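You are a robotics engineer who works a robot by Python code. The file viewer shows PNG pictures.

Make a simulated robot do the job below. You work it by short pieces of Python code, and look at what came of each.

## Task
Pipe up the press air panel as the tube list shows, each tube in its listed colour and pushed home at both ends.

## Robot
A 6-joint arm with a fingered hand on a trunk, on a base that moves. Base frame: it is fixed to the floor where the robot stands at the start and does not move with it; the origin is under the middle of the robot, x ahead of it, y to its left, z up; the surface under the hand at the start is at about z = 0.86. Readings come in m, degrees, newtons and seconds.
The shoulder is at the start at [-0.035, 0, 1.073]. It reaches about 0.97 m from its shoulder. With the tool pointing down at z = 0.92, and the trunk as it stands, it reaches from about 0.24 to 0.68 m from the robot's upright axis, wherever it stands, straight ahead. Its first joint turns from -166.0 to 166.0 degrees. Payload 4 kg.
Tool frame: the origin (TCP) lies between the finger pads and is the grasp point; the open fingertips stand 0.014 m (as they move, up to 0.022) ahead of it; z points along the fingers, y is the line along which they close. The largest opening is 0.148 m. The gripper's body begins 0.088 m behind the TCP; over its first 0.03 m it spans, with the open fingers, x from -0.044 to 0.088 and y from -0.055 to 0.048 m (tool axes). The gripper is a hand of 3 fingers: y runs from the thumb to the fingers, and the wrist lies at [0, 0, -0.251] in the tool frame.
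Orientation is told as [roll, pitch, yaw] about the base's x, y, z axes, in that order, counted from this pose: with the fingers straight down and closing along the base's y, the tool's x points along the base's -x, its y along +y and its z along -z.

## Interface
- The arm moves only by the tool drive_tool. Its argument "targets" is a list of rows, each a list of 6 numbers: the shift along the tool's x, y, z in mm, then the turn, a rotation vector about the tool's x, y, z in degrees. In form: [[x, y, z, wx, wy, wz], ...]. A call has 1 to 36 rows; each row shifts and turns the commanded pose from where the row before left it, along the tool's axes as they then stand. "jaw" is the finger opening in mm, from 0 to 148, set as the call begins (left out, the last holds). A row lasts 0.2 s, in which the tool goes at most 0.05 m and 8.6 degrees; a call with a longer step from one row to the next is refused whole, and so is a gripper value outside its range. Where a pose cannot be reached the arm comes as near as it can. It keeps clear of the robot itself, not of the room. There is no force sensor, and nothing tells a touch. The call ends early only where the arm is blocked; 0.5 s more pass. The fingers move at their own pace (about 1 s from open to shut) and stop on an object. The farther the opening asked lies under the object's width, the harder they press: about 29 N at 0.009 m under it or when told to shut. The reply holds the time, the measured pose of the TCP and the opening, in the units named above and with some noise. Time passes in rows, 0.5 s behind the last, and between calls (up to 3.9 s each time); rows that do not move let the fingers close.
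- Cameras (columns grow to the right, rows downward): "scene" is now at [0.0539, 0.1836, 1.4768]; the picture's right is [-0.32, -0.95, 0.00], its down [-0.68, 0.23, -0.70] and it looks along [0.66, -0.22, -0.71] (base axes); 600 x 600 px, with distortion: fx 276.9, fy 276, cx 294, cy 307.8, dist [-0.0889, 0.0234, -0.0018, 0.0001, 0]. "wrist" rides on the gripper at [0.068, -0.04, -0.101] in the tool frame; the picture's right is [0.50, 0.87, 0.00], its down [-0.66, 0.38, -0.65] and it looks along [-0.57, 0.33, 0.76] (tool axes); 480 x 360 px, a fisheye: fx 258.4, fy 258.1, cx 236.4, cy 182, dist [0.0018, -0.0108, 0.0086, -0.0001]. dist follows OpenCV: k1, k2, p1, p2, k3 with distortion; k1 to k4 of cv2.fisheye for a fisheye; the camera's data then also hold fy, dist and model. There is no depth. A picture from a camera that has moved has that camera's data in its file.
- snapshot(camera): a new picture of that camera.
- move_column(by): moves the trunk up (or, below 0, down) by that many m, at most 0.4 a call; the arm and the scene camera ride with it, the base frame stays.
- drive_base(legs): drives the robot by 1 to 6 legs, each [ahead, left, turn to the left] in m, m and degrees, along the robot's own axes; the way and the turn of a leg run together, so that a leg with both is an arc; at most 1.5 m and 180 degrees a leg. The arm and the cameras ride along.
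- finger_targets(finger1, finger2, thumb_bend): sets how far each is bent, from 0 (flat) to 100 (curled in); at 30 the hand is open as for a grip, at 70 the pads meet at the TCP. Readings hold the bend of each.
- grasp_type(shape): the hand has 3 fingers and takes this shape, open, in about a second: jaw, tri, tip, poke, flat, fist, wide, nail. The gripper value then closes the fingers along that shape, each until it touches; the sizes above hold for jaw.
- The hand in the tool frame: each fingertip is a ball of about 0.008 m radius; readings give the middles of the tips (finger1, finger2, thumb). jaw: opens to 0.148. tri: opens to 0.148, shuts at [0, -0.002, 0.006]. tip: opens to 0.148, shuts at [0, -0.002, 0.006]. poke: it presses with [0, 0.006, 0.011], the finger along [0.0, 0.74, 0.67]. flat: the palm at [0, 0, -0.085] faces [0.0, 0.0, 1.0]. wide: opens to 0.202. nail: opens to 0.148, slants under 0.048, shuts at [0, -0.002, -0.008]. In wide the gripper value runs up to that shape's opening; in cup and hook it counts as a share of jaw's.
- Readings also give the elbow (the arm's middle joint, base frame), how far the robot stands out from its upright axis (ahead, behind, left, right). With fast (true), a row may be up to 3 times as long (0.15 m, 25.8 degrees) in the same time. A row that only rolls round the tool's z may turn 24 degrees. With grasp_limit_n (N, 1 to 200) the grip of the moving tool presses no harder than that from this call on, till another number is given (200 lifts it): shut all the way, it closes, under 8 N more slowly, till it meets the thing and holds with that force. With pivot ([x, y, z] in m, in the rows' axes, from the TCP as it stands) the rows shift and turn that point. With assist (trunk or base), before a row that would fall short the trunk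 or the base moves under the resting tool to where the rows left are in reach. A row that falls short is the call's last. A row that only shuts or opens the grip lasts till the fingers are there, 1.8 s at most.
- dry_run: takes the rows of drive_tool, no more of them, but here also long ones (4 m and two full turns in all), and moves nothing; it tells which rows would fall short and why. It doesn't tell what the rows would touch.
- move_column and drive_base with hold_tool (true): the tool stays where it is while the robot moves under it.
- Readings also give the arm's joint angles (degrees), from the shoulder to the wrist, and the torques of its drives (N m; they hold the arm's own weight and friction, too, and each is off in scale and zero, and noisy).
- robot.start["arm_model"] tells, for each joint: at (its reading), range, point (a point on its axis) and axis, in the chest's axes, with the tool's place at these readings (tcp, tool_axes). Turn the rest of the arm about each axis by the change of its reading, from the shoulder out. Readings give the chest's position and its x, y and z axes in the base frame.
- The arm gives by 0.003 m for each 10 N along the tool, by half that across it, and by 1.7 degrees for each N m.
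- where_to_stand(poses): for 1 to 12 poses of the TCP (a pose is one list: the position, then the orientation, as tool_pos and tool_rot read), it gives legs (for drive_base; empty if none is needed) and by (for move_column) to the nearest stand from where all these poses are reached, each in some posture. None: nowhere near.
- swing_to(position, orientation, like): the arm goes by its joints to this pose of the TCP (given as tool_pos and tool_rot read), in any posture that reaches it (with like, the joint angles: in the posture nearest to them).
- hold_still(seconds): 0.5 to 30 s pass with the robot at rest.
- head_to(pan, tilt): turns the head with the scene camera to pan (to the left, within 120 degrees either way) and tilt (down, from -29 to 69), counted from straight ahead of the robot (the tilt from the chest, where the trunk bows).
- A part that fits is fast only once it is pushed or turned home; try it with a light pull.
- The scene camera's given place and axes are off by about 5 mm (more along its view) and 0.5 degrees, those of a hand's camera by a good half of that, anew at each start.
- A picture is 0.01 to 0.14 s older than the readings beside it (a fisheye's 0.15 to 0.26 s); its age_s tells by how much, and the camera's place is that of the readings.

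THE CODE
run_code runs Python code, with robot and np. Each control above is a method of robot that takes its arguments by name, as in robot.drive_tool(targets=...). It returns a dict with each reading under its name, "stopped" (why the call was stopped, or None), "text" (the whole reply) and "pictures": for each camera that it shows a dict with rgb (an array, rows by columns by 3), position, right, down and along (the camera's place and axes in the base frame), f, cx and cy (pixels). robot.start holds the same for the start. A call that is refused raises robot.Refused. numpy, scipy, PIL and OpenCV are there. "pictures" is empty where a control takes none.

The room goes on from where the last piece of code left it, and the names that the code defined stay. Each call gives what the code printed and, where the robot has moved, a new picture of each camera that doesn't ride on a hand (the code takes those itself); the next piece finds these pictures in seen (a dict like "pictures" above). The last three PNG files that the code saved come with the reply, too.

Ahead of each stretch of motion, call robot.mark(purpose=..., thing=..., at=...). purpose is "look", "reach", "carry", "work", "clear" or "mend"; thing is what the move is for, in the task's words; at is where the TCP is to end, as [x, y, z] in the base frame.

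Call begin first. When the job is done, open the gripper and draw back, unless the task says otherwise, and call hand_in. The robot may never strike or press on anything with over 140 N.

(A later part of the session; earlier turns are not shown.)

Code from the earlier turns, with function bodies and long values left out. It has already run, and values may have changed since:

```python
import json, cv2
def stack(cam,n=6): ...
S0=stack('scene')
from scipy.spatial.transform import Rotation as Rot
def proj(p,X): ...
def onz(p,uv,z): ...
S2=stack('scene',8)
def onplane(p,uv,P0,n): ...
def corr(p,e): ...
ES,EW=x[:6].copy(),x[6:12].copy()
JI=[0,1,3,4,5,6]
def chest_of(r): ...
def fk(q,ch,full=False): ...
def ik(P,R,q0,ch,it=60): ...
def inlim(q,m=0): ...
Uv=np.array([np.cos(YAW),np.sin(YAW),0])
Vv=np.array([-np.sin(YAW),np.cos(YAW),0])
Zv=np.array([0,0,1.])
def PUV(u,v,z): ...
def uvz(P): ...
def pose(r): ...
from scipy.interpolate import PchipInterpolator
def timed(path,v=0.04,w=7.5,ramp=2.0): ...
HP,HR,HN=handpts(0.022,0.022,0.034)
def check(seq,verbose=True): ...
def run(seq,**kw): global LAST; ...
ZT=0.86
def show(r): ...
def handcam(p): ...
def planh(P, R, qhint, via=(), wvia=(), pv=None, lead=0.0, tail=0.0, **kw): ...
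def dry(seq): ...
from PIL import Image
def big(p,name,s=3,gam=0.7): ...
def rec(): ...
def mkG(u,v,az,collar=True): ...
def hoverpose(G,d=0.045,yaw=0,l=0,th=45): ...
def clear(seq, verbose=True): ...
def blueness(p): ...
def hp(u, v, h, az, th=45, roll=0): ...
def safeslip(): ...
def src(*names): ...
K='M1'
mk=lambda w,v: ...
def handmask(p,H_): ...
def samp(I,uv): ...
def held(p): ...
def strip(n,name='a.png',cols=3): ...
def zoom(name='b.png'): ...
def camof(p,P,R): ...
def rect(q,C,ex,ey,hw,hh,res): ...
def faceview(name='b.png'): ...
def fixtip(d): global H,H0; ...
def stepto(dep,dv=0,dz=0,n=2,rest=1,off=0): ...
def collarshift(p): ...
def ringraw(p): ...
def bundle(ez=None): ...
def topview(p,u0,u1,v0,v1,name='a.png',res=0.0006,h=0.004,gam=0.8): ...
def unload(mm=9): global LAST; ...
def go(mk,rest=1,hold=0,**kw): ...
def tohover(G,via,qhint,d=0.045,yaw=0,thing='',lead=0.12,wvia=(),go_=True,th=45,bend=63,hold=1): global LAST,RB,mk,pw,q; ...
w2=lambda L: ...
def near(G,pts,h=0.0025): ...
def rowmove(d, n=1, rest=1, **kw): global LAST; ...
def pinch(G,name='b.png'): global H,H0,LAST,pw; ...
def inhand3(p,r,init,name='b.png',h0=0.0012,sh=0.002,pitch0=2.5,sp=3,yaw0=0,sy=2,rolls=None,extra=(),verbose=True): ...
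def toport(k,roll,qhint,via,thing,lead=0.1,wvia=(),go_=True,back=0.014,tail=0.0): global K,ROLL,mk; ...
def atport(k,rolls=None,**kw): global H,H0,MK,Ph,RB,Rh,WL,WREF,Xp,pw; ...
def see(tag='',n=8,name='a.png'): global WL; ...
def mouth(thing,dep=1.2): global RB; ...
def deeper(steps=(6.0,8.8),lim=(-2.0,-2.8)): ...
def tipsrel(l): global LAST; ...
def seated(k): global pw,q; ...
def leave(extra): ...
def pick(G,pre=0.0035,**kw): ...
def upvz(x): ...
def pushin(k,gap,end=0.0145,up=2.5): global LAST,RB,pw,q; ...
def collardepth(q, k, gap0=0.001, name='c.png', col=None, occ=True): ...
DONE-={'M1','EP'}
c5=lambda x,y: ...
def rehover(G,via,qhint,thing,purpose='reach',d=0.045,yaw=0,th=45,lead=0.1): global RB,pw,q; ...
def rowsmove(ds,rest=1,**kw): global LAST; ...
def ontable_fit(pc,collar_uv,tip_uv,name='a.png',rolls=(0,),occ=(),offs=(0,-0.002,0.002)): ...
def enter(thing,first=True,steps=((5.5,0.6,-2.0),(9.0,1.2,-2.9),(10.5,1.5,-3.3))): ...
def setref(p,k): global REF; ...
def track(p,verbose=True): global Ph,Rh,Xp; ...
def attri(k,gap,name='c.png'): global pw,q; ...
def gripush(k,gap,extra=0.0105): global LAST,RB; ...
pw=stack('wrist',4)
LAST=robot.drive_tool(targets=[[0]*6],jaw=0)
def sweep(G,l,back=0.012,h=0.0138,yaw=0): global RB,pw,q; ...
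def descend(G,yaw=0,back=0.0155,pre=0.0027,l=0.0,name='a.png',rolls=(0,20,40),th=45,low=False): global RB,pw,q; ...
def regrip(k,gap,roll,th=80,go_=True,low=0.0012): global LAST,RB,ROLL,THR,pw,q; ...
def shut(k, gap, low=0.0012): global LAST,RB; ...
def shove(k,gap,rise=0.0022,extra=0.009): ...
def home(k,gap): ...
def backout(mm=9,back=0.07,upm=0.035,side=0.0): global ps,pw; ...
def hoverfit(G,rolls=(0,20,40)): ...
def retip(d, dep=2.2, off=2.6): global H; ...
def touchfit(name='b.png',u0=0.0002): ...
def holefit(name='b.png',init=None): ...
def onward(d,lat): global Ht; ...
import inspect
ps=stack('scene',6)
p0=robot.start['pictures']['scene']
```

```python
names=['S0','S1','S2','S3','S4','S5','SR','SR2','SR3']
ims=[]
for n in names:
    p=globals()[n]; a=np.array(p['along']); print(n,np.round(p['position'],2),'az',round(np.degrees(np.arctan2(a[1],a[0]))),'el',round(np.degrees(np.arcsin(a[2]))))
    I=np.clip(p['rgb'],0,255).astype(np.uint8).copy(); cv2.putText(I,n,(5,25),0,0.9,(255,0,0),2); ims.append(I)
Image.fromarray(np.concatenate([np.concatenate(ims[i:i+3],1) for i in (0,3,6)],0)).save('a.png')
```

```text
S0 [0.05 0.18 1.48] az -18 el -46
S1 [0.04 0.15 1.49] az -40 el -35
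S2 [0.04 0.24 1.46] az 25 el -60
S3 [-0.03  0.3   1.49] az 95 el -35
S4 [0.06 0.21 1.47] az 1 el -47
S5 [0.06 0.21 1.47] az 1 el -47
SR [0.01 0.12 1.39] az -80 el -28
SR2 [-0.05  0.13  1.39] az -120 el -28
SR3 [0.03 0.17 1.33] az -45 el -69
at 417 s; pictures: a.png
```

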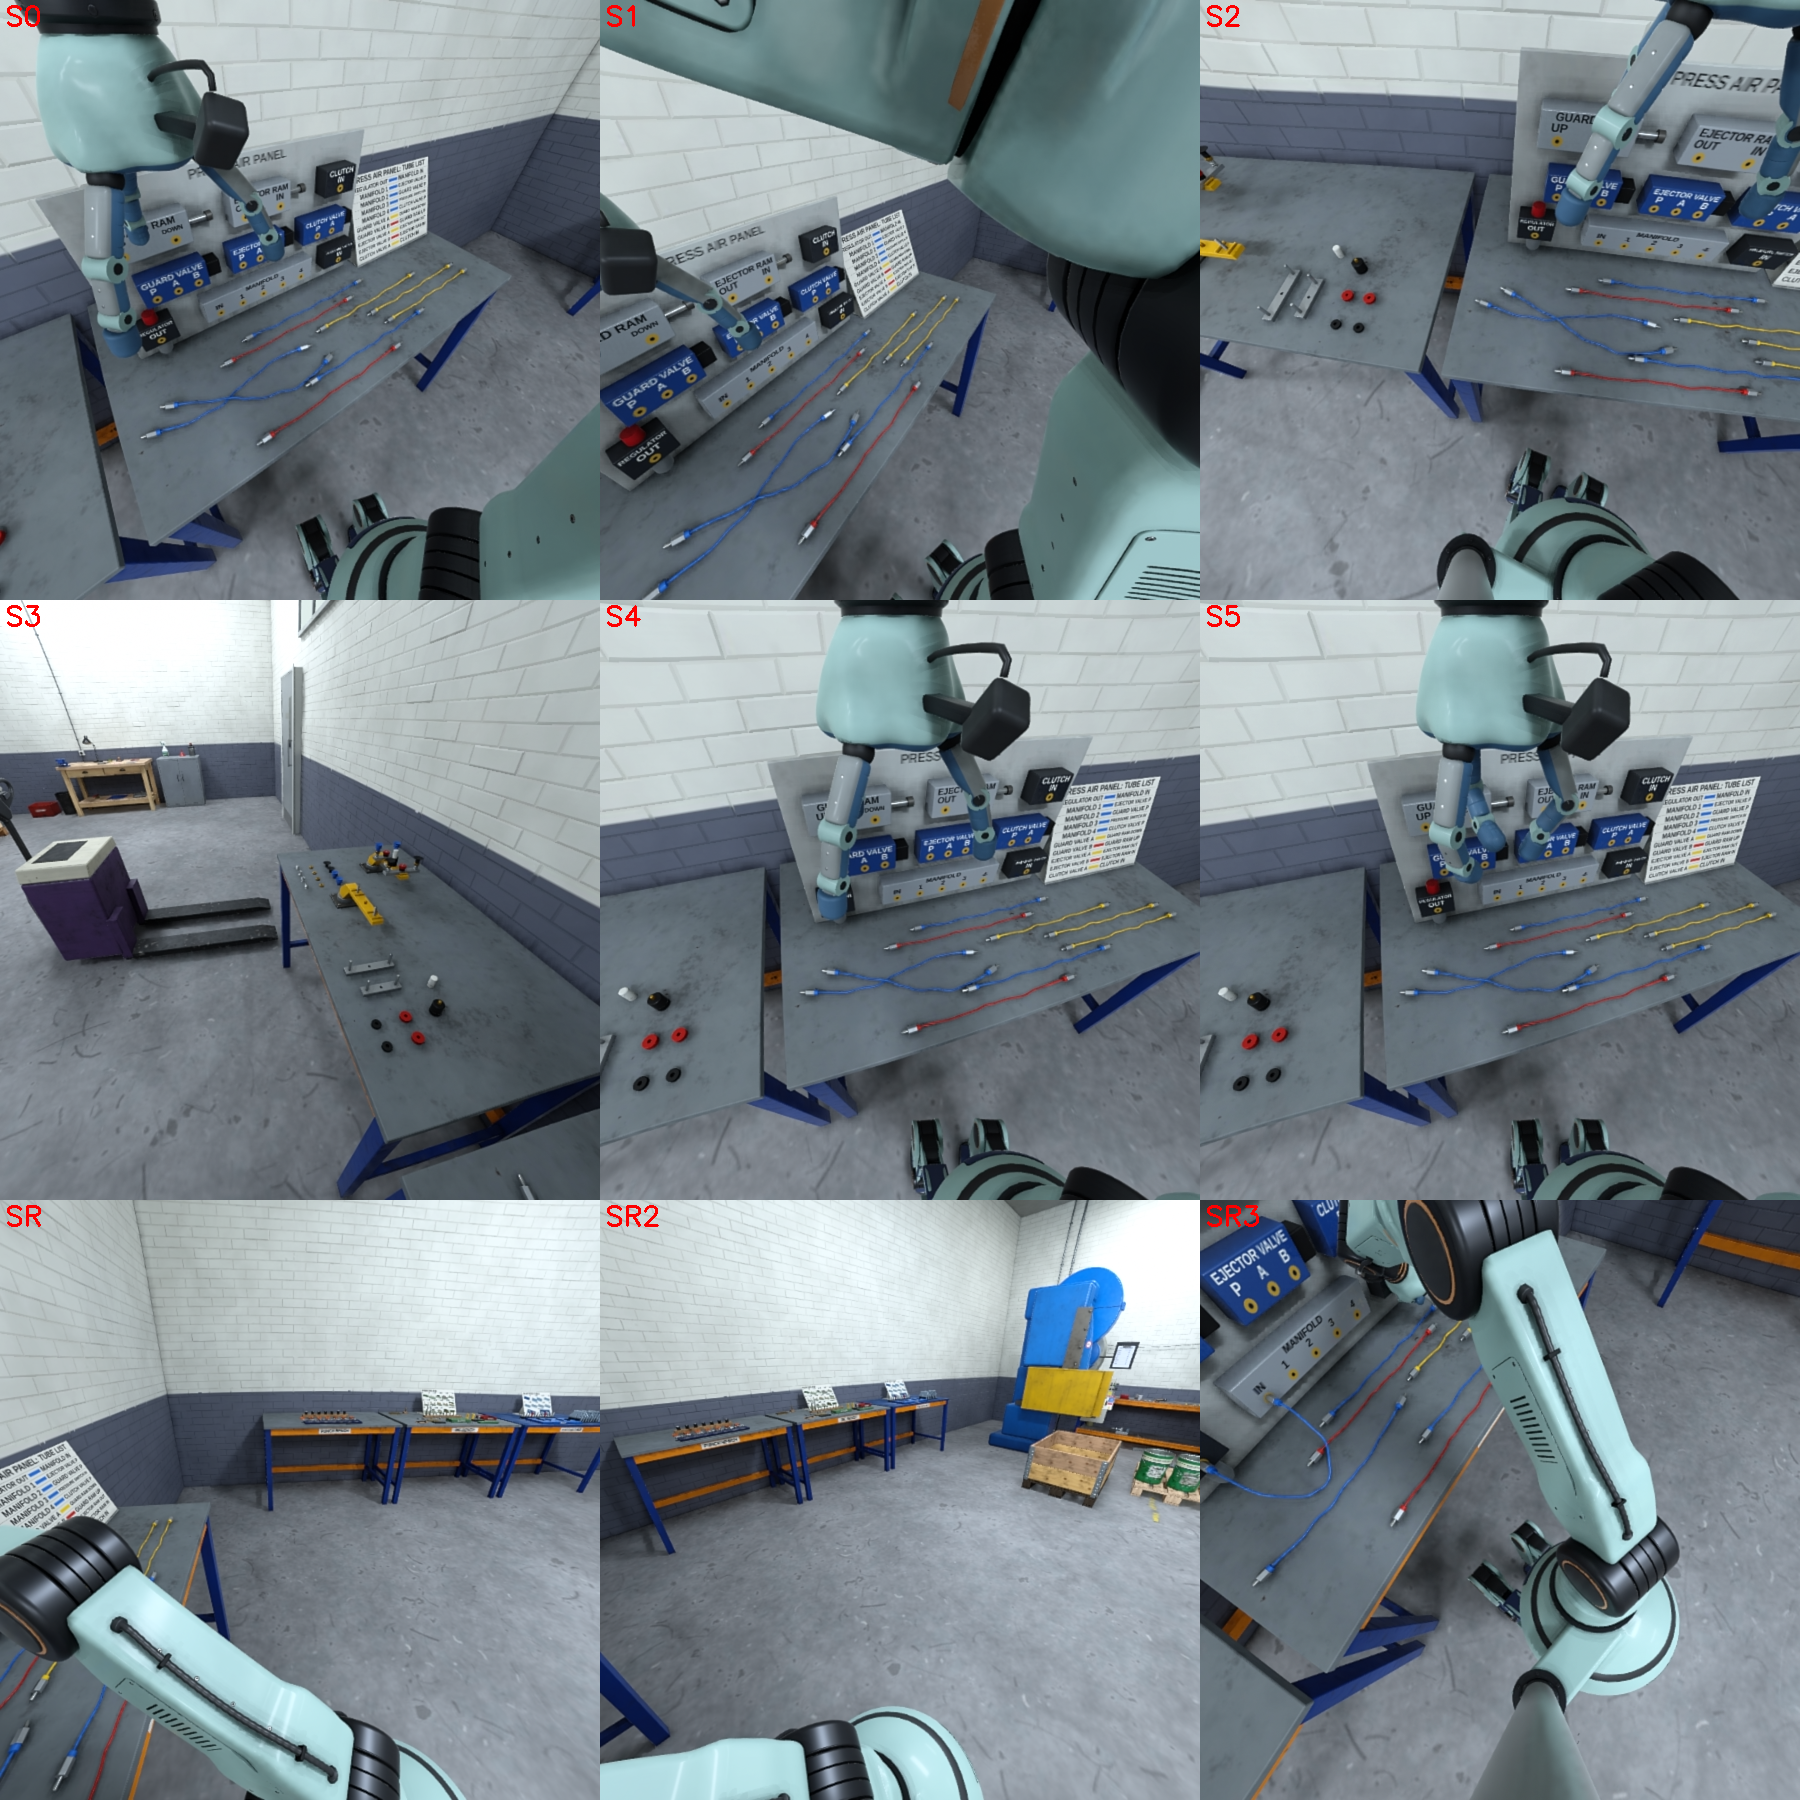

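```python
big(S2,'a.png',2)
pc=corr(S2,ES)
print('bench back-left',uvz(onz(pc,[[288,175]],ZT)[0]).round(3),'front-left',uvz(onz(pc,[[246,377]],ZT)[0]).round(3),'left bench back',uvz(onz(pc,[[272,172]],ZT)[0]).round(3))
pc=corr(S0,ES)
print('right corners',uvz(onz(pc,[[510,276]],ZT)[0]).round(3),uvz(onz(pc,[[433,233]],ZT)[0]).round(3))
print('wall foot',[uvz(x).round(3) for x in onz(pc,[[492,231],[470,241]],0)])
print('card foot',[uvz(x).round(3) for x in onz(pc,[[358,267],[428,234]],ZT)])
pc=corr(ps,ES)
print('plate top corners',[uvz(x).round(3) for x in onplane(pc,np.array([[135,82],[523,71],[197,268]]),PUV(0.661,0,1),Uv)])
print(Uv,Vv,LAST['chest position'],LAST['elbow'],uvz(pose(LAST)[0]))
```

```text
bench back-left [0.968 0.355 0.861] front-left [0.257 0.339 0.861] left bench back [0.977 0.413 0.861]
right corners [ 0.261 -0.935  0.861] [ 0.609 -0.946  0.861]
wall foot [array([ 0.969, -3.111,  0.   ]), array([ 1.001, -2.696,  0.   ])]
card foot [array([ 0.622, -0.5  ,  0.861]), array([ 0.616, -0.92 ,  0.861])]
plate top corners [array([0.661, 0.25 , 1.299]), array([ 0.661, -0.458,  1.3  ]), array([0.661, 0.242, 0.959])]
[0.9571 0.2899 0.    ] [-0.2899  0.9571  0.    ] [-0.0622, -0.0004, 0.9608] [0.0512, 0.0042, 1.3219] [0.5129 0.1678 1.0964]
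at 417 s; pictures: a.png
```

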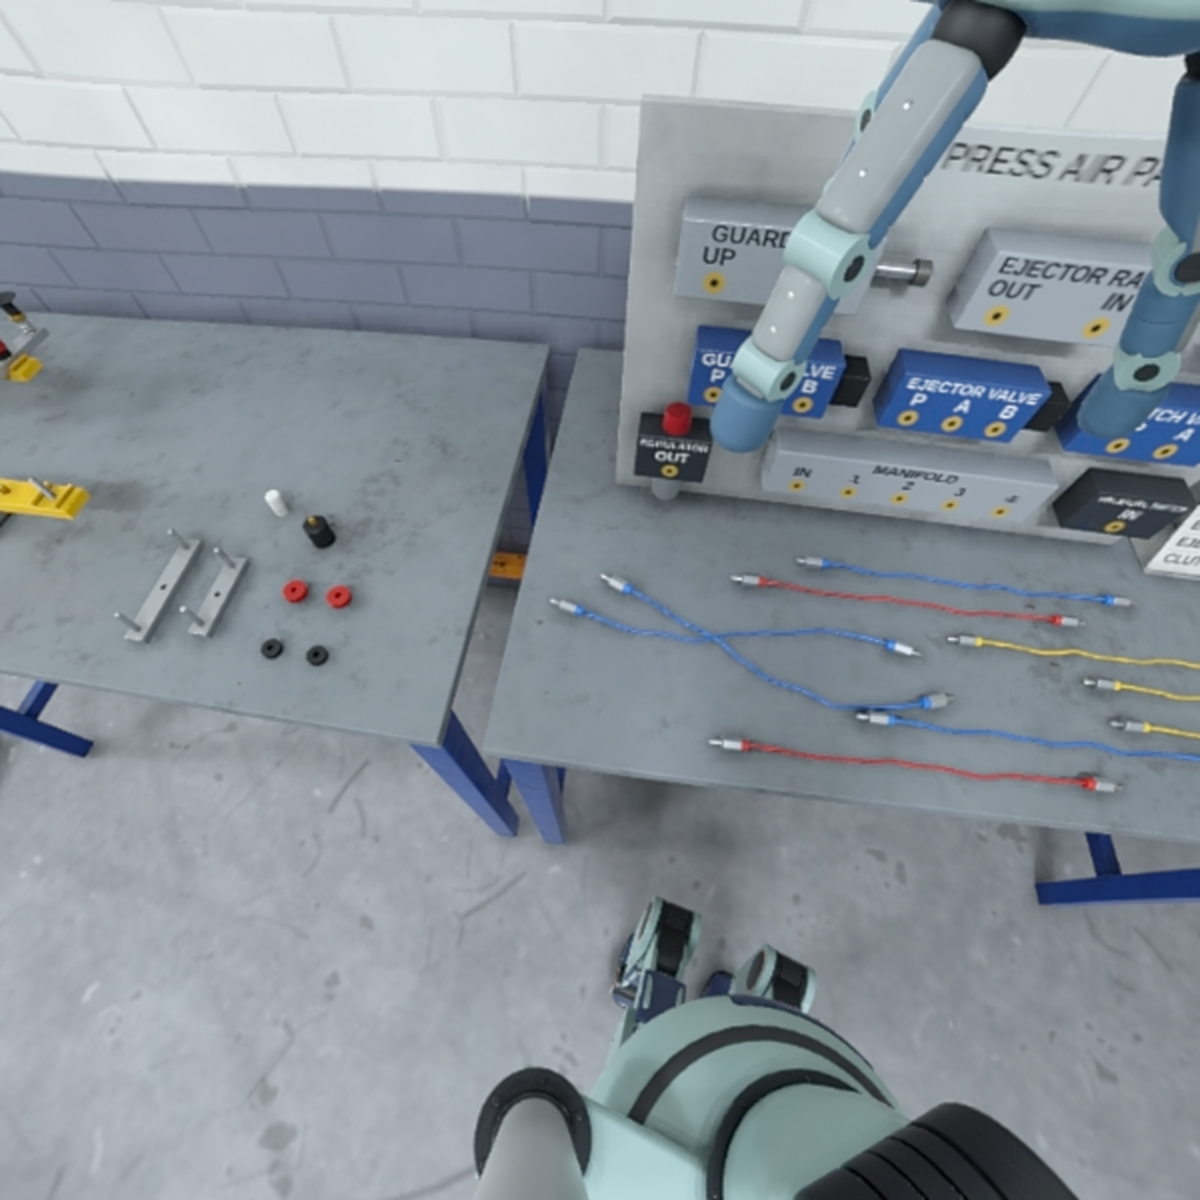

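```python
robot.mark(purpose='look',thing='fifth blue tube',at=pose(LAST)[0].tolist())
LAST=robot.head_to(pan=120,tilt=45); SL=stack('scene',8); big(SL,'a.png',3)
```

```text
at 419 s; pictures: scene, a.png
```

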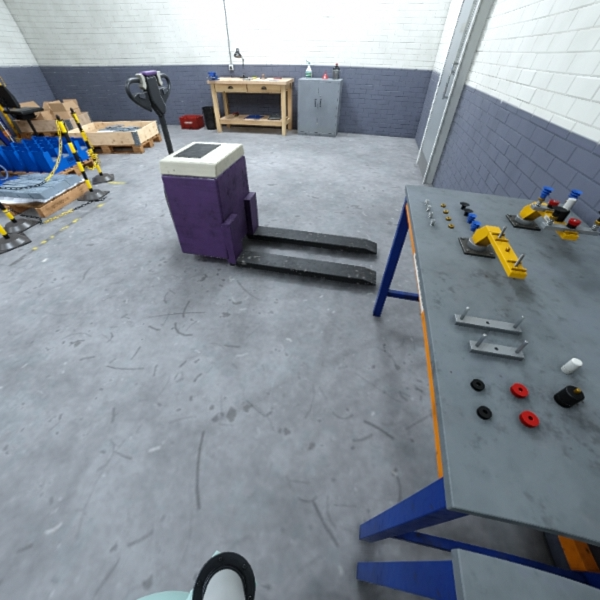

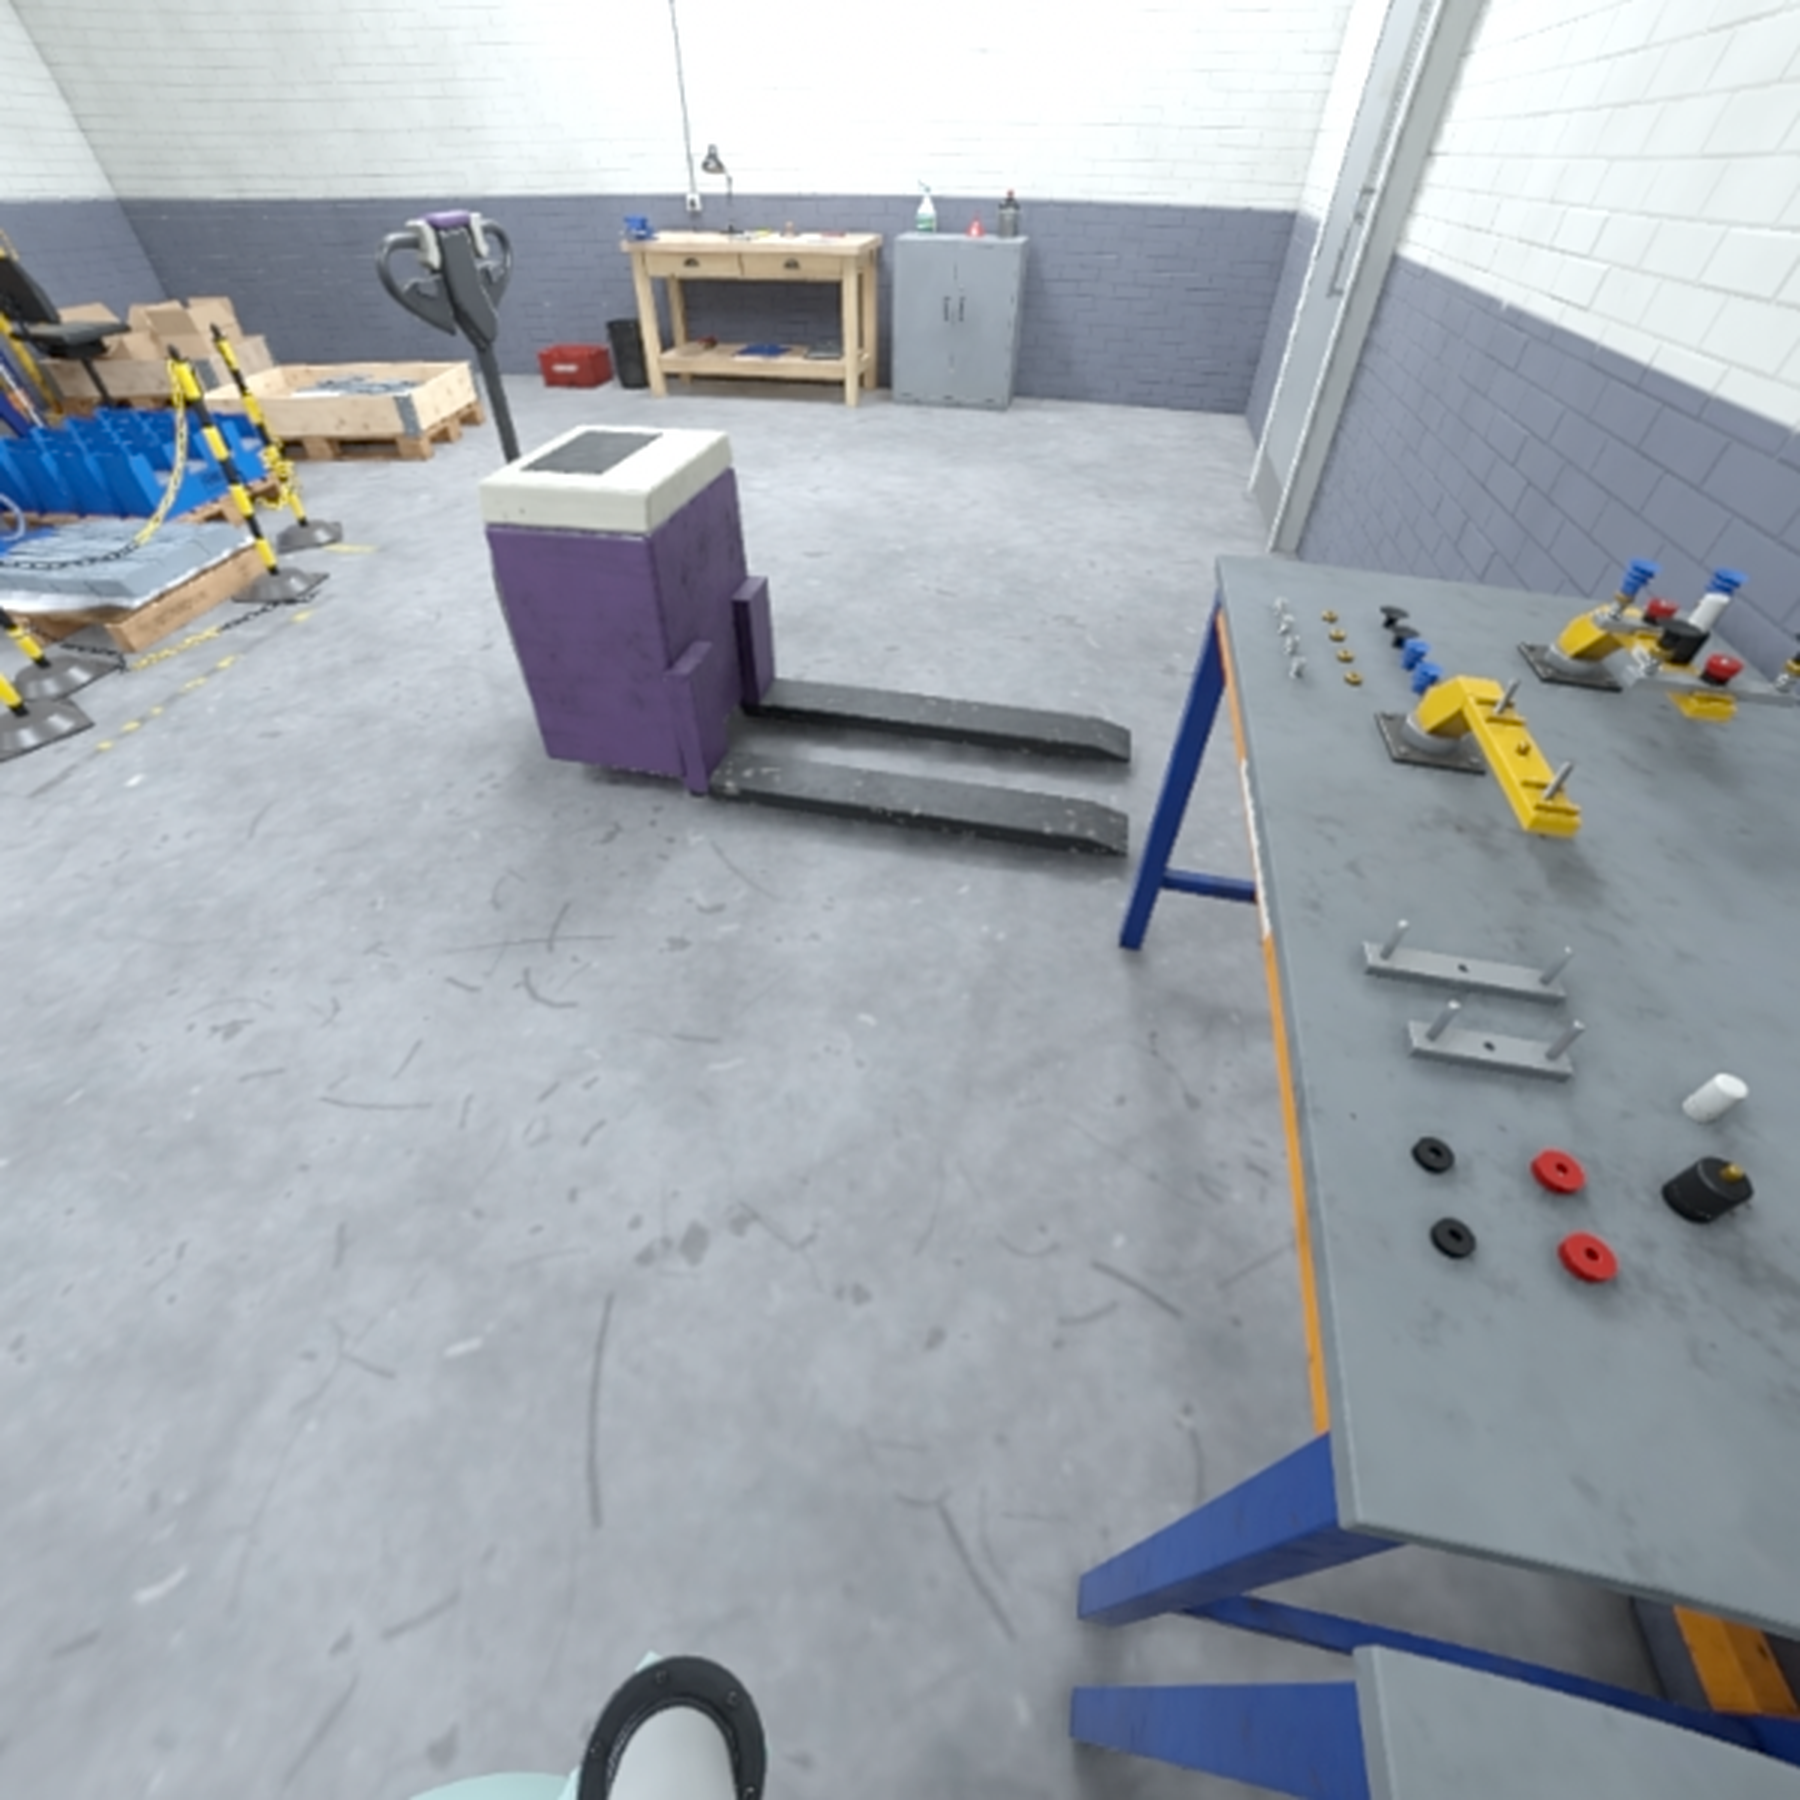

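```python
LAST=robot.head_to(pan=0,tilt=47)
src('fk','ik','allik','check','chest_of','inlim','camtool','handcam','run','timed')
print(JI); print(robot.start['arm_model']); print(list(zip(HN,np.round(HP,3).tolist(),HR)))
```

```text
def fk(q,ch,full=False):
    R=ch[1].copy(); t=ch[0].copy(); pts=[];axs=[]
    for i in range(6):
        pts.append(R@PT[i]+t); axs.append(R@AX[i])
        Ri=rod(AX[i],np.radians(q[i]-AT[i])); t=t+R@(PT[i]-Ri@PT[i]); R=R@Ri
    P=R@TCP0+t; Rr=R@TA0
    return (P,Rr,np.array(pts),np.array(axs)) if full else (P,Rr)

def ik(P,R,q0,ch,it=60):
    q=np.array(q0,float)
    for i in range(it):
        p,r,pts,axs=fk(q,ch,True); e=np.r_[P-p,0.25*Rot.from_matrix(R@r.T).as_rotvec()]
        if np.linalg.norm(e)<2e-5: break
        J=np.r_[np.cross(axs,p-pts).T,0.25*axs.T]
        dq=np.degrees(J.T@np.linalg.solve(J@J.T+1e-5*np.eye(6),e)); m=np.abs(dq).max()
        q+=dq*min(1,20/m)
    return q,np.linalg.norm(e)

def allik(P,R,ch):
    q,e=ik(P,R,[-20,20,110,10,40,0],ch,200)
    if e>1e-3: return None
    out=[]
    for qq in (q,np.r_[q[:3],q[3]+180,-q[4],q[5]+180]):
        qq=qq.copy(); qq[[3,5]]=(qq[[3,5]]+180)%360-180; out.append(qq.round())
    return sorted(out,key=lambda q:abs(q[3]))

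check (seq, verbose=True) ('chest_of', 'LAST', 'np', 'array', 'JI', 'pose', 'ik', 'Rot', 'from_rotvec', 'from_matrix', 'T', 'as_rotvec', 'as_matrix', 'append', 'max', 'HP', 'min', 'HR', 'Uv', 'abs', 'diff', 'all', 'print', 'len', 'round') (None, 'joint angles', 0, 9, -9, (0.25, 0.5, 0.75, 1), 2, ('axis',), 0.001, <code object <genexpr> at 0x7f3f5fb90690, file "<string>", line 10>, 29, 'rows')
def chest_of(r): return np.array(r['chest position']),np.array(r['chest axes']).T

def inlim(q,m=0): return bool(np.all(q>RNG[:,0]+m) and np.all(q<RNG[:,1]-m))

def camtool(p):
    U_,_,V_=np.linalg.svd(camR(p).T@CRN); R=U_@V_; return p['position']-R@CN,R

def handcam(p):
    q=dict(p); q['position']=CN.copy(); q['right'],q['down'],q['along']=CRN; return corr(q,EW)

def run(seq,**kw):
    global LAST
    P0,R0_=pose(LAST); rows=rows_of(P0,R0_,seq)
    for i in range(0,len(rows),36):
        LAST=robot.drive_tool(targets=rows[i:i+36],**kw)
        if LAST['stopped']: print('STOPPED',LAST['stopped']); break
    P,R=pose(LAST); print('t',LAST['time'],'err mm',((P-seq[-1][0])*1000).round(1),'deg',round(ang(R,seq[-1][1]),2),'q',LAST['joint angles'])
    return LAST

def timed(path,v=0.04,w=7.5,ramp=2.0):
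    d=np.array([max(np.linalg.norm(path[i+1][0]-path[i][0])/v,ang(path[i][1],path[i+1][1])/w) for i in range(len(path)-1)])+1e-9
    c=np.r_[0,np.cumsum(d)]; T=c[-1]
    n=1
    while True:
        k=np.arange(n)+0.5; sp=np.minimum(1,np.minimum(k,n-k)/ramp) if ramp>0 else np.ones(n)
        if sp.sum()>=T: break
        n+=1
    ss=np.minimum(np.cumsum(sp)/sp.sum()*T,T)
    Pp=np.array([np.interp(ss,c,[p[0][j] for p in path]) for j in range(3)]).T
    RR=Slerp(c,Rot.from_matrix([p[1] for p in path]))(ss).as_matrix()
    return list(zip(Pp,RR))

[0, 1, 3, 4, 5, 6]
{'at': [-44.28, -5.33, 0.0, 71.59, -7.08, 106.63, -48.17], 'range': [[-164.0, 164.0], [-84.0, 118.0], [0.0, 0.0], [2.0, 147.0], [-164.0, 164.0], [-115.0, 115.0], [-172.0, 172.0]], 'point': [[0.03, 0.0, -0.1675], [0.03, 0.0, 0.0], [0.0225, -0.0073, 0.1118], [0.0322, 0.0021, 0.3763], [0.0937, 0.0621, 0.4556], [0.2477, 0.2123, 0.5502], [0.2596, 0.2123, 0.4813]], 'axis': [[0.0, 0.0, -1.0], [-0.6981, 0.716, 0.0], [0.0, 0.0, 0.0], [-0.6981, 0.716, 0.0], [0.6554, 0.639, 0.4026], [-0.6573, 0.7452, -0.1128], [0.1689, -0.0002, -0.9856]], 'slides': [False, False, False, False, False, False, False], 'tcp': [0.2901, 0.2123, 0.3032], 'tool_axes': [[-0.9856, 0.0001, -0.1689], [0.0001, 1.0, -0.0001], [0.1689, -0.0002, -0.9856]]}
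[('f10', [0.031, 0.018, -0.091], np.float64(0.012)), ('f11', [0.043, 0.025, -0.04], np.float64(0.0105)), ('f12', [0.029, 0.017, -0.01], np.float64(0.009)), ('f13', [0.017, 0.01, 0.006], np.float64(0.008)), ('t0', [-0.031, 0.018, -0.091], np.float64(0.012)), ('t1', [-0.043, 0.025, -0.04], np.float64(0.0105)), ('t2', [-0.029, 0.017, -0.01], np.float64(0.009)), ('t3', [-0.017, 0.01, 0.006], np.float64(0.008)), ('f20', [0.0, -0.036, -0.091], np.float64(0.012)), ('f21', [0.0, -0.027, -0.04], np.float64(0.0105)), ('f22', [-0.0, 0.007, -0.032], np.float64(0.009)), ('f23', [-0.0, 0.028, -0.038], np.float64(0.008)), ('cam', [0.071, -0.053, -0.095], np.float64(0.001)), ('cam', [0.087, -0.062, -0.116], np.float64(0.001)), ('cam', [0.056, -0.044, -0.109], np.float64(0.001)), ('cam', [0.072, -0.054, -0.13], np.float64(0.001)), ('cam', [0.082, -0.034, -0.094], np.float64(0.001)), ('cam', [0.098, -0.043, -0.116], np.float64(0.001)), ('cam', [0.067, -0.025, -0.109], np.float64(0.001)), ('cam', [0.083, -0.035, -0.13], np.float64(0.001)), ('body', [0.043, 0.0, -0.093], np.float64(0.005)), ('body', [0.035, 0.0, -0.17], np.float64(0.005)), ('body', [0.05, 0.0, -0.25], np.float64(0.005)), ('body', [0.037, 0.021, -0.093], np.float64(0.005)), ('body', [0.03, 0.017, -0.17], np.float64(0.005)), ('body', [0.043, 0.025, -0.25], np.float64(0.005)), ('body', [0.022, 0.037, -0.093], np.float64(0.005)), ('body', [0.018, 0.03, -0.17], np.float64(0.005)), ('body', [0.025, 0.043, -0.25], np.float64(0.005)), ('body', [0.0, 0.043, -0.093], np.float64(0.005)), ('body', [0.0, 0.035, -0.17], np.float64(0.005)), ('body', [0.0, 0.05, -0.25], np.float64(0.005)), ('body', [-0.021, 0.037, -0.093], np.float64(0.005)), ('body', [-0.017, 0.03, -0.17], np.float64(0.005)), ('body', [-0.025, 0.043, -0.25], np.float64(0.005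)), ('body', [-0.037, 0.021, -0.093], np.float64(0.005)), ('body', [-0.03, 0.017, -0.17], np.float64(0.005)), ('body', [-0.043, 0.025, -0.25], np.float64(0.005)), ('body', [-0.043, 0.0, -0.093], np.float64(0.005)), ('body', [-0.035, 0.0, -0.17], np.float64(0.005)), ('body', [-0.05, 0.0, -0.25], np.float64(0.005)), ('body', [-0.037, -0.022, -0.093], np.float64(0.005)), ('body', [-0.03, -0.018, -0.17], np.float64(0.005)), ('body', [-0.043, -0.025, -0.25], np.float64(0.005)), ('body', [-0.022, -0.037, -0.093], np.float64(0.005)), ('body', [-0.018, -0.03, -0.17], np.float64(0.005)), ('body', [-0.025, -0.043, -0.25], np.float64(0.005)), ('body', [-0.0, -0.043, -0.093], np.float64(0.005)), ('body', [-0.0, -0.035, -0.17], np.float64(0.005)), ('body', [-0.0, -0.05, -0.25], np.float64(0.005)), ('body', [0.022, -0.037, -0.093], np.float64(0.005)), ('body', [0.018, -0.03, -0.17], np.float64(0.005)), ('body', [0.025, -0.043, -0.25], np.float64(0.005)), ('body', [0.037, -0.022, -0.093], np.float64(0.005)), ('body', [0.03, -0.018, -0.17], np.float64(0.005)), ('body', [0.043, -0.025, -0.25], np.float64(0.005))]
at 422 s; pictures: scene
```

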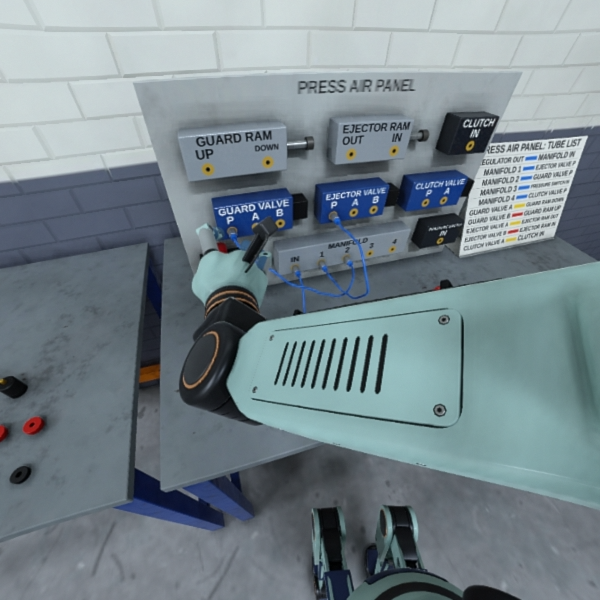

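```python
MASK=np.zeros((360,480),np.uint8)
for poly in ([(115,720),(140,300),(330,250),(400,235),(418,290),(250,390),(275,720)],[(525,280),(545,230),(660,235),(790,310),(825,720),(670,720),(690,380)],[(432,720),(440,370),(510,370),(515,720)],[(100,720),(130,670),(480,640),(840,690),(850,720)]):
    cv2.fillPoly(MASK,[(np.array(poly)/2).astype(np.int32)],1)
hc=handcam(pw); ch=chest_of(LAST); qn=np.array(LAST['joint angles'])[JI]
GU_,GV_=np.meshgrid(np.linspace(0.69,0.96,7),np.linspace(-0.92,0.25,20)); ST=GU_.reshape(-1,1)*Uv+GV_.reshape(-1,1)*Vv+Zv*ZT
def viewscore(q,ch):
    P,R,pts,axs=fk(q,ch,True); C=P+R@hc['position']; c=uvz(C)
    Xh=(ST-P)@R; d=Xh-hc['position']; front=d@hc['along']>0.02; uv=proj(hc,Xh)
    ins=front&(uv[:,0]>8)&(uv[:,0]<472)&(uv[:,1]>5)&(uv[:,1]<355); ij=np.clip(np.nan_to_num(uv).astype(int),0,[479,359]); ins&=MASK[ij[:,1],ij[:,0]]==0
    S=np.c_[ST@Uv,ST@Vv,ST[:,2]]
    if c[0]<0.675:
        t=(0.675-c[0])/(S[:,0]-c[0]); Xc=c+t[:,None]*(S-c); ins&=~((Xc[:,1]<0.255)&(Xc[:,2]<1.305))
    W=np.r_[P+HP@R.T,[P+R@np.array([0,-0.06,-0.04]),P+R@np.array([0,-0.025,0.006])],[pts[4]*f+pts[2]*(1-f) for f in (0.6,0.8,1)]]; rad=np.r_[HR,0.012,0.01,0.06,0.06,0.06]; Wu=np.c_[W@Uv,W@Vv,W[:,2]]
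    lo=np.array([0.60,-0.47,0.8]); hi=np.array([0.70,0.255,1.305]); dd=np.linalg.norm(np.maximum(0,np.maximum(lo-Wu,Wu-hi)),axis=1)-rad
    cl=min(dd.min(),(Wu[:,2]-rad).min()-ZT,0.98-(Wu[:,0]+rad).max())
    return ins.mean(),cl,c,ins
rng=np.random.default_rng(0)
def opt(ch,q0,N=6000):
    best=[]; 
    def J(q):
        if not inlim(q,4) or q[2]<8: return -9
        s,cl,c,_=viewscore(q,ch); return s-20*max(0,0.03-cl)-0.0008*np.abs(q-qn).max()-3*max(0,0.68-c[0])
    q=np.array(q0,float); b=J(q)
    for i in range(N):
        t=q+rng.normal(size=6)*np.array([2,2,3,8,6,8])*rng.choice([0.3,1,3]); s=J(t)
        if s>b: q,b=t,s
    return q,b
for q0 in ([-45,45,30,90,-40,110],[-45,45,30,120,-50,60],[-45,50,20,60,-50,170],[-20,30,20,40,-40,120],[-20,20,20,0,60,120],[-20,20,20,0,60,-60]):
    q,b=opt(ch,q0,2500); s,cl,c,ins=viewscore(q,ch); P,R=fk(q,ch); print(q.round(),round(b,2),'seen',round(s,2),'clear',round(cl,3),'cam',c.round(2),'tcp',uvz(P).round(2),'z',uvz(R[:,2]).round(2))
print(qn)
```

```text
[-56.  66.  34.  79. -67. -18.] 0.87 seen 0.97 clear 0.032 cam [0.69 0.45 0.98] tcp [0.75 0.34 0.93] z [ 0.9  -0.43 -0.11]
[-54.  53.  51.  82. -51. -21.] 0.86 seen 0.96 clear 0.044 cam [0.68 0.45 1.  ] tcp [0.75 0.36 0.94] z [ 0.94 -0.2  -0.27]
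[-50.  52.  61.  52. -49.  36.] 0.74 seen 0.8 clear 0.032 cam [0.68 0.4  1.01] tcp [0.77 0.34 0.94] z [ 1.   -0.07 -0.05]
[-18.  16.  55. 124.  19. 111.] -0.06 seen 0.0 clear 0.03 cam [ 0.68 -0.03  1.36] tcp [0.74 0.06 1.43] z [0.91 0.27 0.31]
[-18.  26.  19.  -2.  46. 115.] 0.47 seen 0.61 clear 0.035 cam [ 0.66 -0.01  1.49] tcp [ 0.74 -0.02  1.39] z [ 0.98 -0.   -0.22]
[-16.  31.  19.  -8.  34.  22.] 0.24 seen 0.33 clear 0.032 cam [0.69 0.03 1.37] tcp [ 0.78 -0.05  1.37] z [ 0.99 -0.1  -0.1 ]
[-53.6  -5.  126.7  56.6 -52.4 106.6]
at 422 s; pictures: none, as the robot has not moved
```

```python
def opt2(q0,N=3000):
    def J(q):
        if not inlim(q,4) or q[2]<18: return -9
        s,cl,c,_=viewscore(q,ch); return s-20*max(0,0.045-cl)-0.0008*np.abs(q-qn).max()-5*max(0,0.685-c[0])+1.0*min(c[2]-1.0,0.17)
    q=np.array(q0,float); b=J(q)
    for i in range(N):
        t=q+rng.normal(size=6)*np.array([2,2,3,8,6,8])*rng.choice([0.2,0.6,2]); s=J(t)
        if s>b: q,b=t,s
    return q,b
C_=[]
for q0 in ([-54,53,51,82,-51,-21],[-54,53,35,82,-51,0],[-54,53,35,70,-60,20]):
    q,b=opt2(q0); s,cl,c,ins=viewscore(q,ch); P,R=fk(q,ch); print(q.round(),round(b,2),'seen',round(s,2),'clear',round(cl,3),'cam',c.round(2),'tcp',uvz(P).round(2),'z',uvz(R[:,2]).round(2)); C_.append((b,q))
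qp=max(C_,key=lambda x:x[0])[1]; PP,RP=fk(qp,ch)
seq=planh(PP,RP,qp,via=[PUV(0.50,0.28,1.11),PUV(0.60,0.39,1.11)],pv=np.zeros(3),lead=0.1,w=7.5,v=0.04)
check(seq); qq=qn.copy()
for P,R in seq:
    qq,e=ik(P,R,qq,ch); print(uvz(P).round(2),qq.round(),round(viewscore(qq,ch)[1],3))
print(dry(seq))
```

```text
[-56.  50.  44.  93. -55. -31.] 0.9 seen 0.93 clear 0.046 cam [0.69 0.43 1.09] tcp [0.75 0.34 1.02] z [ 0.92 -0.28 -0.29]
[-57.  55.  29. 100. -66. -41.] 0.92 seen 0.92 clear 0.045 cam [0.69 0.43 1.11] tcp [0.74 0.33 1.04] z [ 0.86 -0.4  -0.33]
[-54.  55.  36.  78. -58.  18.] 0.82 seen 0.74 clear 0.048 cam [0.69 0.38 1.15] tcp [0.78 0.32 1.07] z [ 0.94 -0.34 -0.04]
rows 17 ok True ikerr 0.0 qend [-57.  55.  29. 100. -66. -41.] min [-69.  -5.  29.  56. -66. -41.] max [-54.  55. 127. 100. -52. 107.] step [ 3.  7. 11.  4.  1. 12.] zmin 1.0247 umax 0.755
[0.51 0.18 1.1 ] [-55.  -5. 127.  56. -52. 107.] 0.071
[0.5 0.2 1.1] [-58.  -5. 127.  56. -52. 107.] 0.08
[0.5  0.23 1.11] [-61.  -4. 125.  59. -53.  99.] 0.085
[0.5  0.25 1.11] [-64.  -2. 122.  62. -54.  89.] 0.087
[0.5  0.28 1.11] [-66.   1. 119.  65. -55.  80.] 0.086
[0.51 0.3  1.11] [-67.   4. 114.  67. -56.  70.] 0.081
[0.52 0.33 1.11] [-68.   9. 107.  70. -57.  60.] 0.079
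[0.54 0.35 1.11] [-69.  15.  99.  74. -58.  49.] 0.086
[0.57 0.38 1.11] [-69.  21.  89.  77. -59.  37.] 0.097
[0.59 0.39 1.11] [-69.  26.  81.  81. -60.  25.] 0.105
[0.61 0.39 1.11] [-68.  28.  75.  84. -61.  15.] 0.104
[0.63 0.38 1.1 ] [-66.  32.  70.  87. -62.   4.] 0.1
[0.65 0.37 1.09] [-65.  36.  63.  90. -63.  -6.] 0.088
[0.68 0.36 1.08] [-63.  41.  54.  93. -64. -17.] 0.076
[0.71 0.35 1.06] [-60.  47.  43.  97. -65. -29.] 0.062
[0.73 0.34 1.05] [-58.  53.  33.  99. -66. -38.] 0.05
[0.74 0.33 1.04] [-57.  55.  29. 100. -66. -41.] 0.045
DRY: would fall short: row 6, 7, 8, 9, 10, 11, 12, 13, 14, 15, 16, 17 (row 6: the arm would meet the robot's body; short by 0.008 m and 2.0 degrees; another posture of the arm reaches the last pose; with assist the robot looks for a place from which the rows are in reach)
fingertips at the last pose, as 
False
at 422 s; pictures: scene
```

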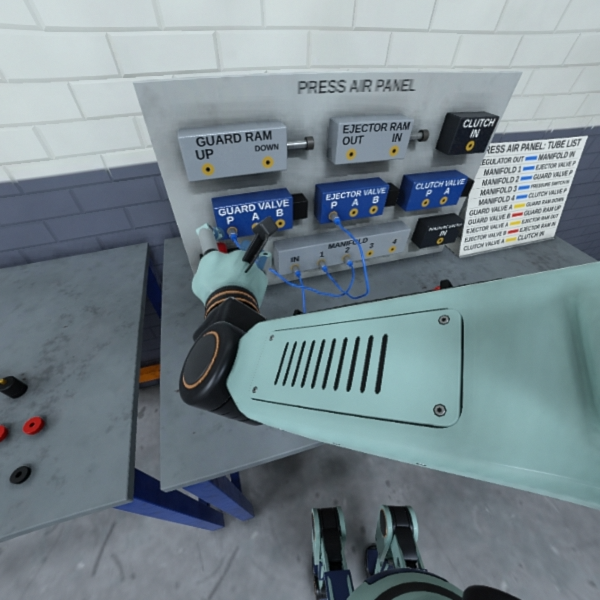

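```python
qp=C_[0][1]; PP,RP=fk(qp,ch)
for via in ([PUV(0.52,0.25,1.11),PUV(0.60,0.345,1.10)],[PUV(0.535,0.25,1.11),PUV(0.60,0.325,1.10)]):
    seq=planh(PP,RP,qp,via=via,pv=np.zeros(3),lead=0.1,w=7.5,v=0.04); qq=qn.copy(); L=[]
    for P,R in seq:
        qq,e=ik(P,R,qq,ch); L.append((qq[0],viewscore(qq,ch)[1]))
    print(np.round(L,3).T); ok=dry(seq); print(ok)
    if ok: break
```

```text
[[-54.618 -57.196 -59.373 -61.165 -62.589 -63.595 -64.165 -64.308 -64.055 -63.443 -62.503 -61.258 -59.711 -57.826 -56.198 -55.647]
 [  0.068   0.069   0.067   0.062   0.057   0.046   0.045   0.05    0.057   0.06    0.067   0.065   0.061   0.055   0.048   0.046]]
DRY: would fall short: row 6, 7, 8, 9, 10, 11, 12, 13, 14, 15, 16 (row 6: the arm would meet the robot's body; short by 0.013 m and 3.0 degrees; another posture of the arm reaches the last pose; with assist the robot looks for a place from which the rows are in reach)
fingertips at the last pose, as now 
False
[[-54.378 -56.361 -58.235 -59.894 -61.294 -62.226 -62.718 -62.843 -62.68  -62.241 -61.523 -60.53  -59.252 -57.646 -56.171 -55.647]
 [  0.065   0.059   0.053   0.048   0.046   0.034   0.029   0.032   0.04    0.045   0.055   0.057   0.056   0.053   0.048   0.046]]
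True
at 422 s; pictures: scene
```

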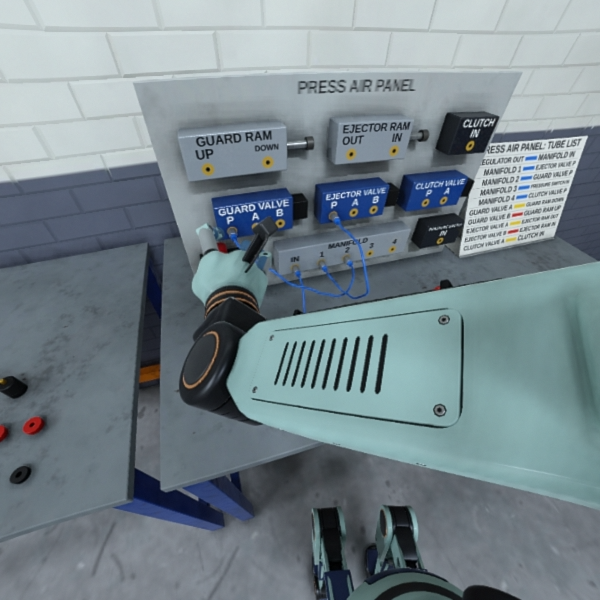

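```python
robot.mark(purpose='look',thing='fifth blue tube (behind the panel)',at=PP.tolist())
SEQ_OUT=[pose(LAST)]+seq
run(seq+[seq[-1]]); WB=stack('wrist',10); big(WB,'a.png',3)
```

```text
t 423.3 err mm [-171.6 -116.2   86.3] deg 67.38 q [-62.0, 7.2, 0.0, 109.1, 67.0, -53.2, 67.9]
at 423 s; pictures: scene, a.png
```

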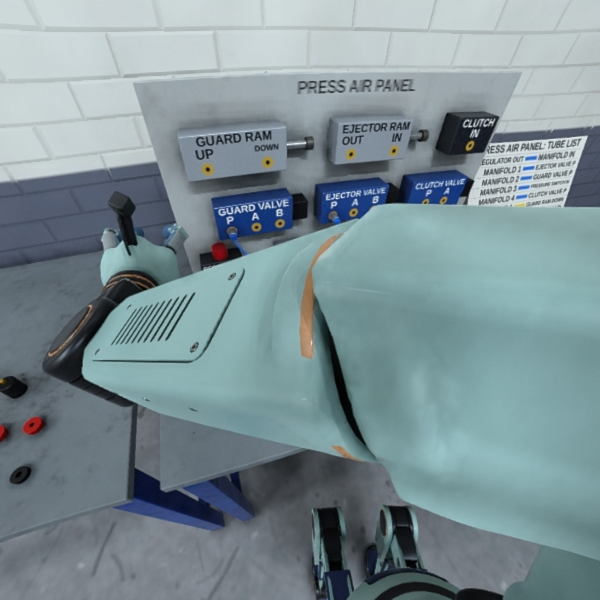

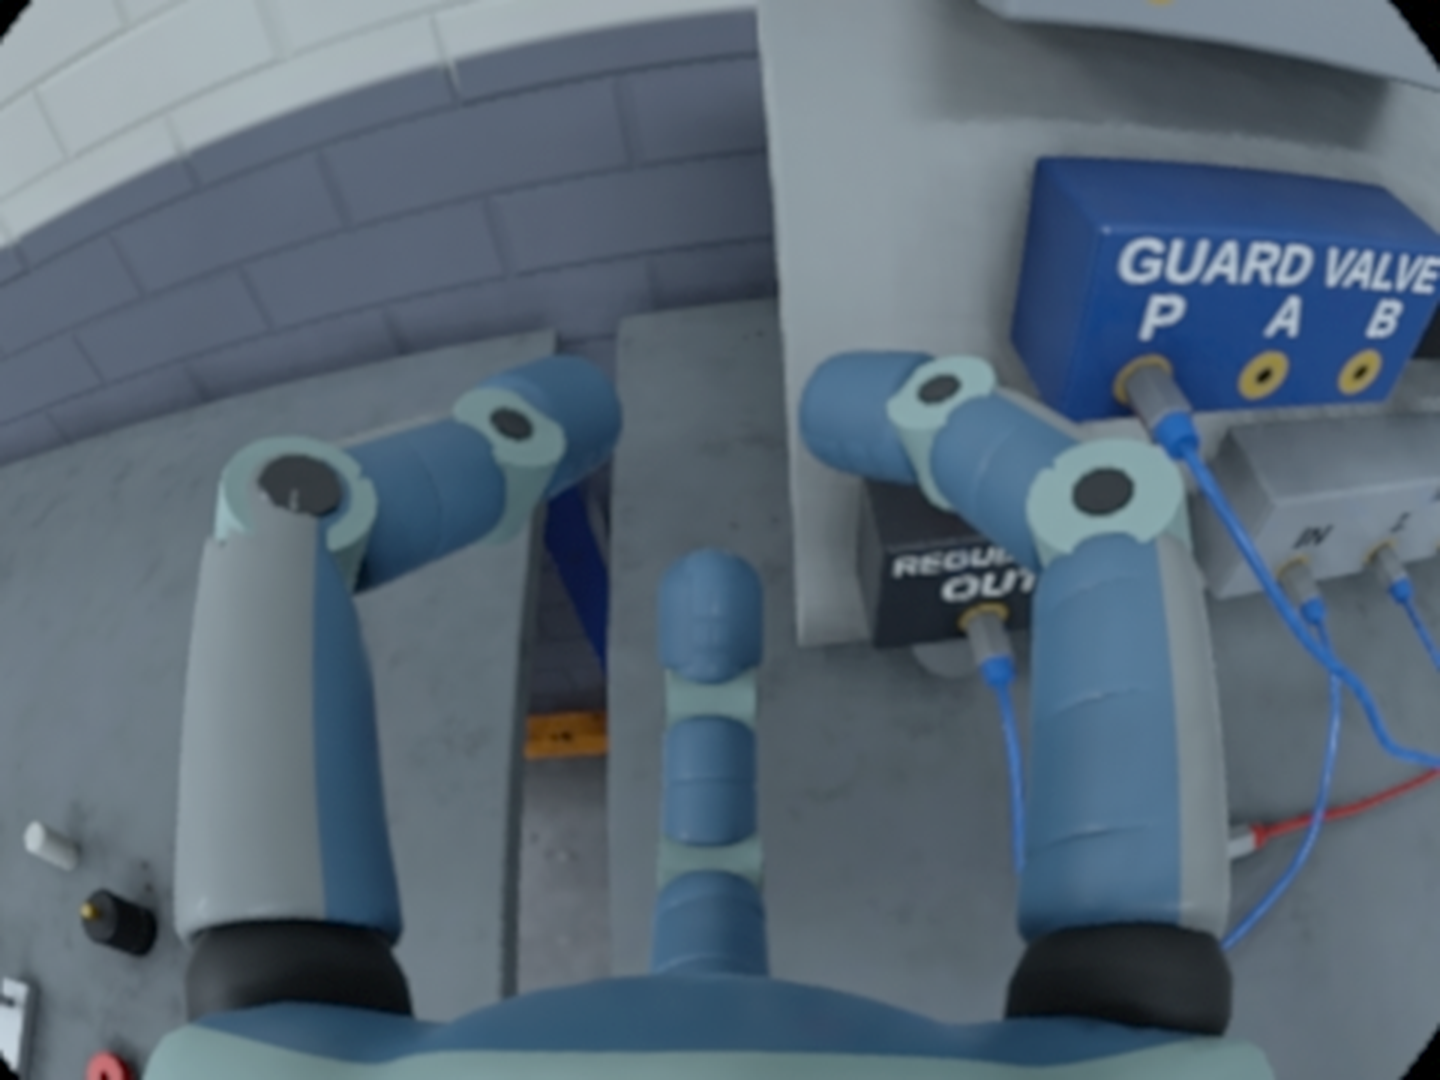

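```python
print(LAST['text'][:1500]); print(uvz(pose(LAST)[0]))
```

```text
time: 423.3
tool_pos: [0.4461, 0.4266, 1.1083]
tool_rot: [-71.9, 51.9, 119.1]
opening: 0.0346
shape: jaw
bend: [60.0, 61.0, 61.0]
fingertips: [[0.0218, 0.0129, 0.0058], [-0.0219, 0.013, 0.0057], [-0.0004, -0.0247, 0.0059]]
joint angles: [-62.0, 7.2, 0.0, 109.1, 67.0, -53.2, 67.9]
joint torques: [-2.41, -19.14, -0.34, -8.6, -0.68, -0.16, -0.03]
elbow: [0.081, 0.0725, 1.3066]
out of reach, approached as far as the arm can: row 6 (row 6: the arm would meet the robot's body; short by 0.004 m and 1.0 degrees)
joints allow a turn about the tool's z of: [100.0, -240.0]
trunk travel left (down, up): [-0.106, 0.211]
robot x, y, heading: [-0.0019, 0.0012, 0.3]
stands out: [0.471, 0.318, 0.477, 0.26]
chest position: [-0.0619, 0.0002, 0.9613]
chest axes: [[0.977, 0.0, -0.2134], [0.0, 1.0, 0.0002], [0.2134, -0.0001, 0.977]]
head pan, tilt: [-0.1, 47.0]
[0.5506 0.279  1.1083]
at 423 s; pictures: none, as the robot has not moved
```

```python
ch=chest_of(LAST); qn=np.array(LAST['joint angles'])[JI]
def jpath(qs,w=7.5,v=0.04):
    ch=chest_of(LAST); q0=np.array(LAST['joint angles'])[JI]; P0,R0_=pose(LAST); Pm,Rm=fk(q0,ch); Q=np.array([q0]+list(qs),float); c=PchipInterpolator(np.linspace(0,1,len(Q)),Q); path=[]
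    for f in np.linspace(0,1,100):
        p,r_=fk(c(f),ch); path.append((p+(1-f)*(P0-Pm),r_@Rot.from_rotvec((1-f)*Rot.from_matrix(Rm.T@R0_).as_rotvec()).as_matrix()))
    return timed(path,w=w,v=v)
seq=jpath([[-60.5,27,81,78,-46,22],qp]); qq=qn.copy(); L=[]
for P,R in seq:
    qq,e=ik(P,R,qq,ch); L.append((qq[0],qq[1],viewscore(qq,ch)[1]))
print(np.round(L,3).T); ok=dry(seq)
if ok and min(l[2] for l in L)>0.03:
    run(seq+[seq[-1]]); WB=stack('wrist',10); big(WB,'a.png',3)
```

```text
[[-62.172 -62.074 -61.811 -61.426 -60.96  -60.455 -59.767 -58.879 -57.864 -56.773 -55.93  -55.647]
 [  8.159  10.973  14.966  19.177  23.532  27.972  32.46   36.917  41.299  45.595  48.769  49.82 ]
 [  0.032   0.031   0.038   0.046   0.063   0.079   0.08    0.082   0.074   0.061   0.05    0.046]]
t 426.2 err mm [0.3 0.4 0.8] deg 0.7 q [-55.5, 49.4, 0.0, 45.1, 92.4, -54.7, -30.6]
at 426 s; pictures: scene, a.png
```

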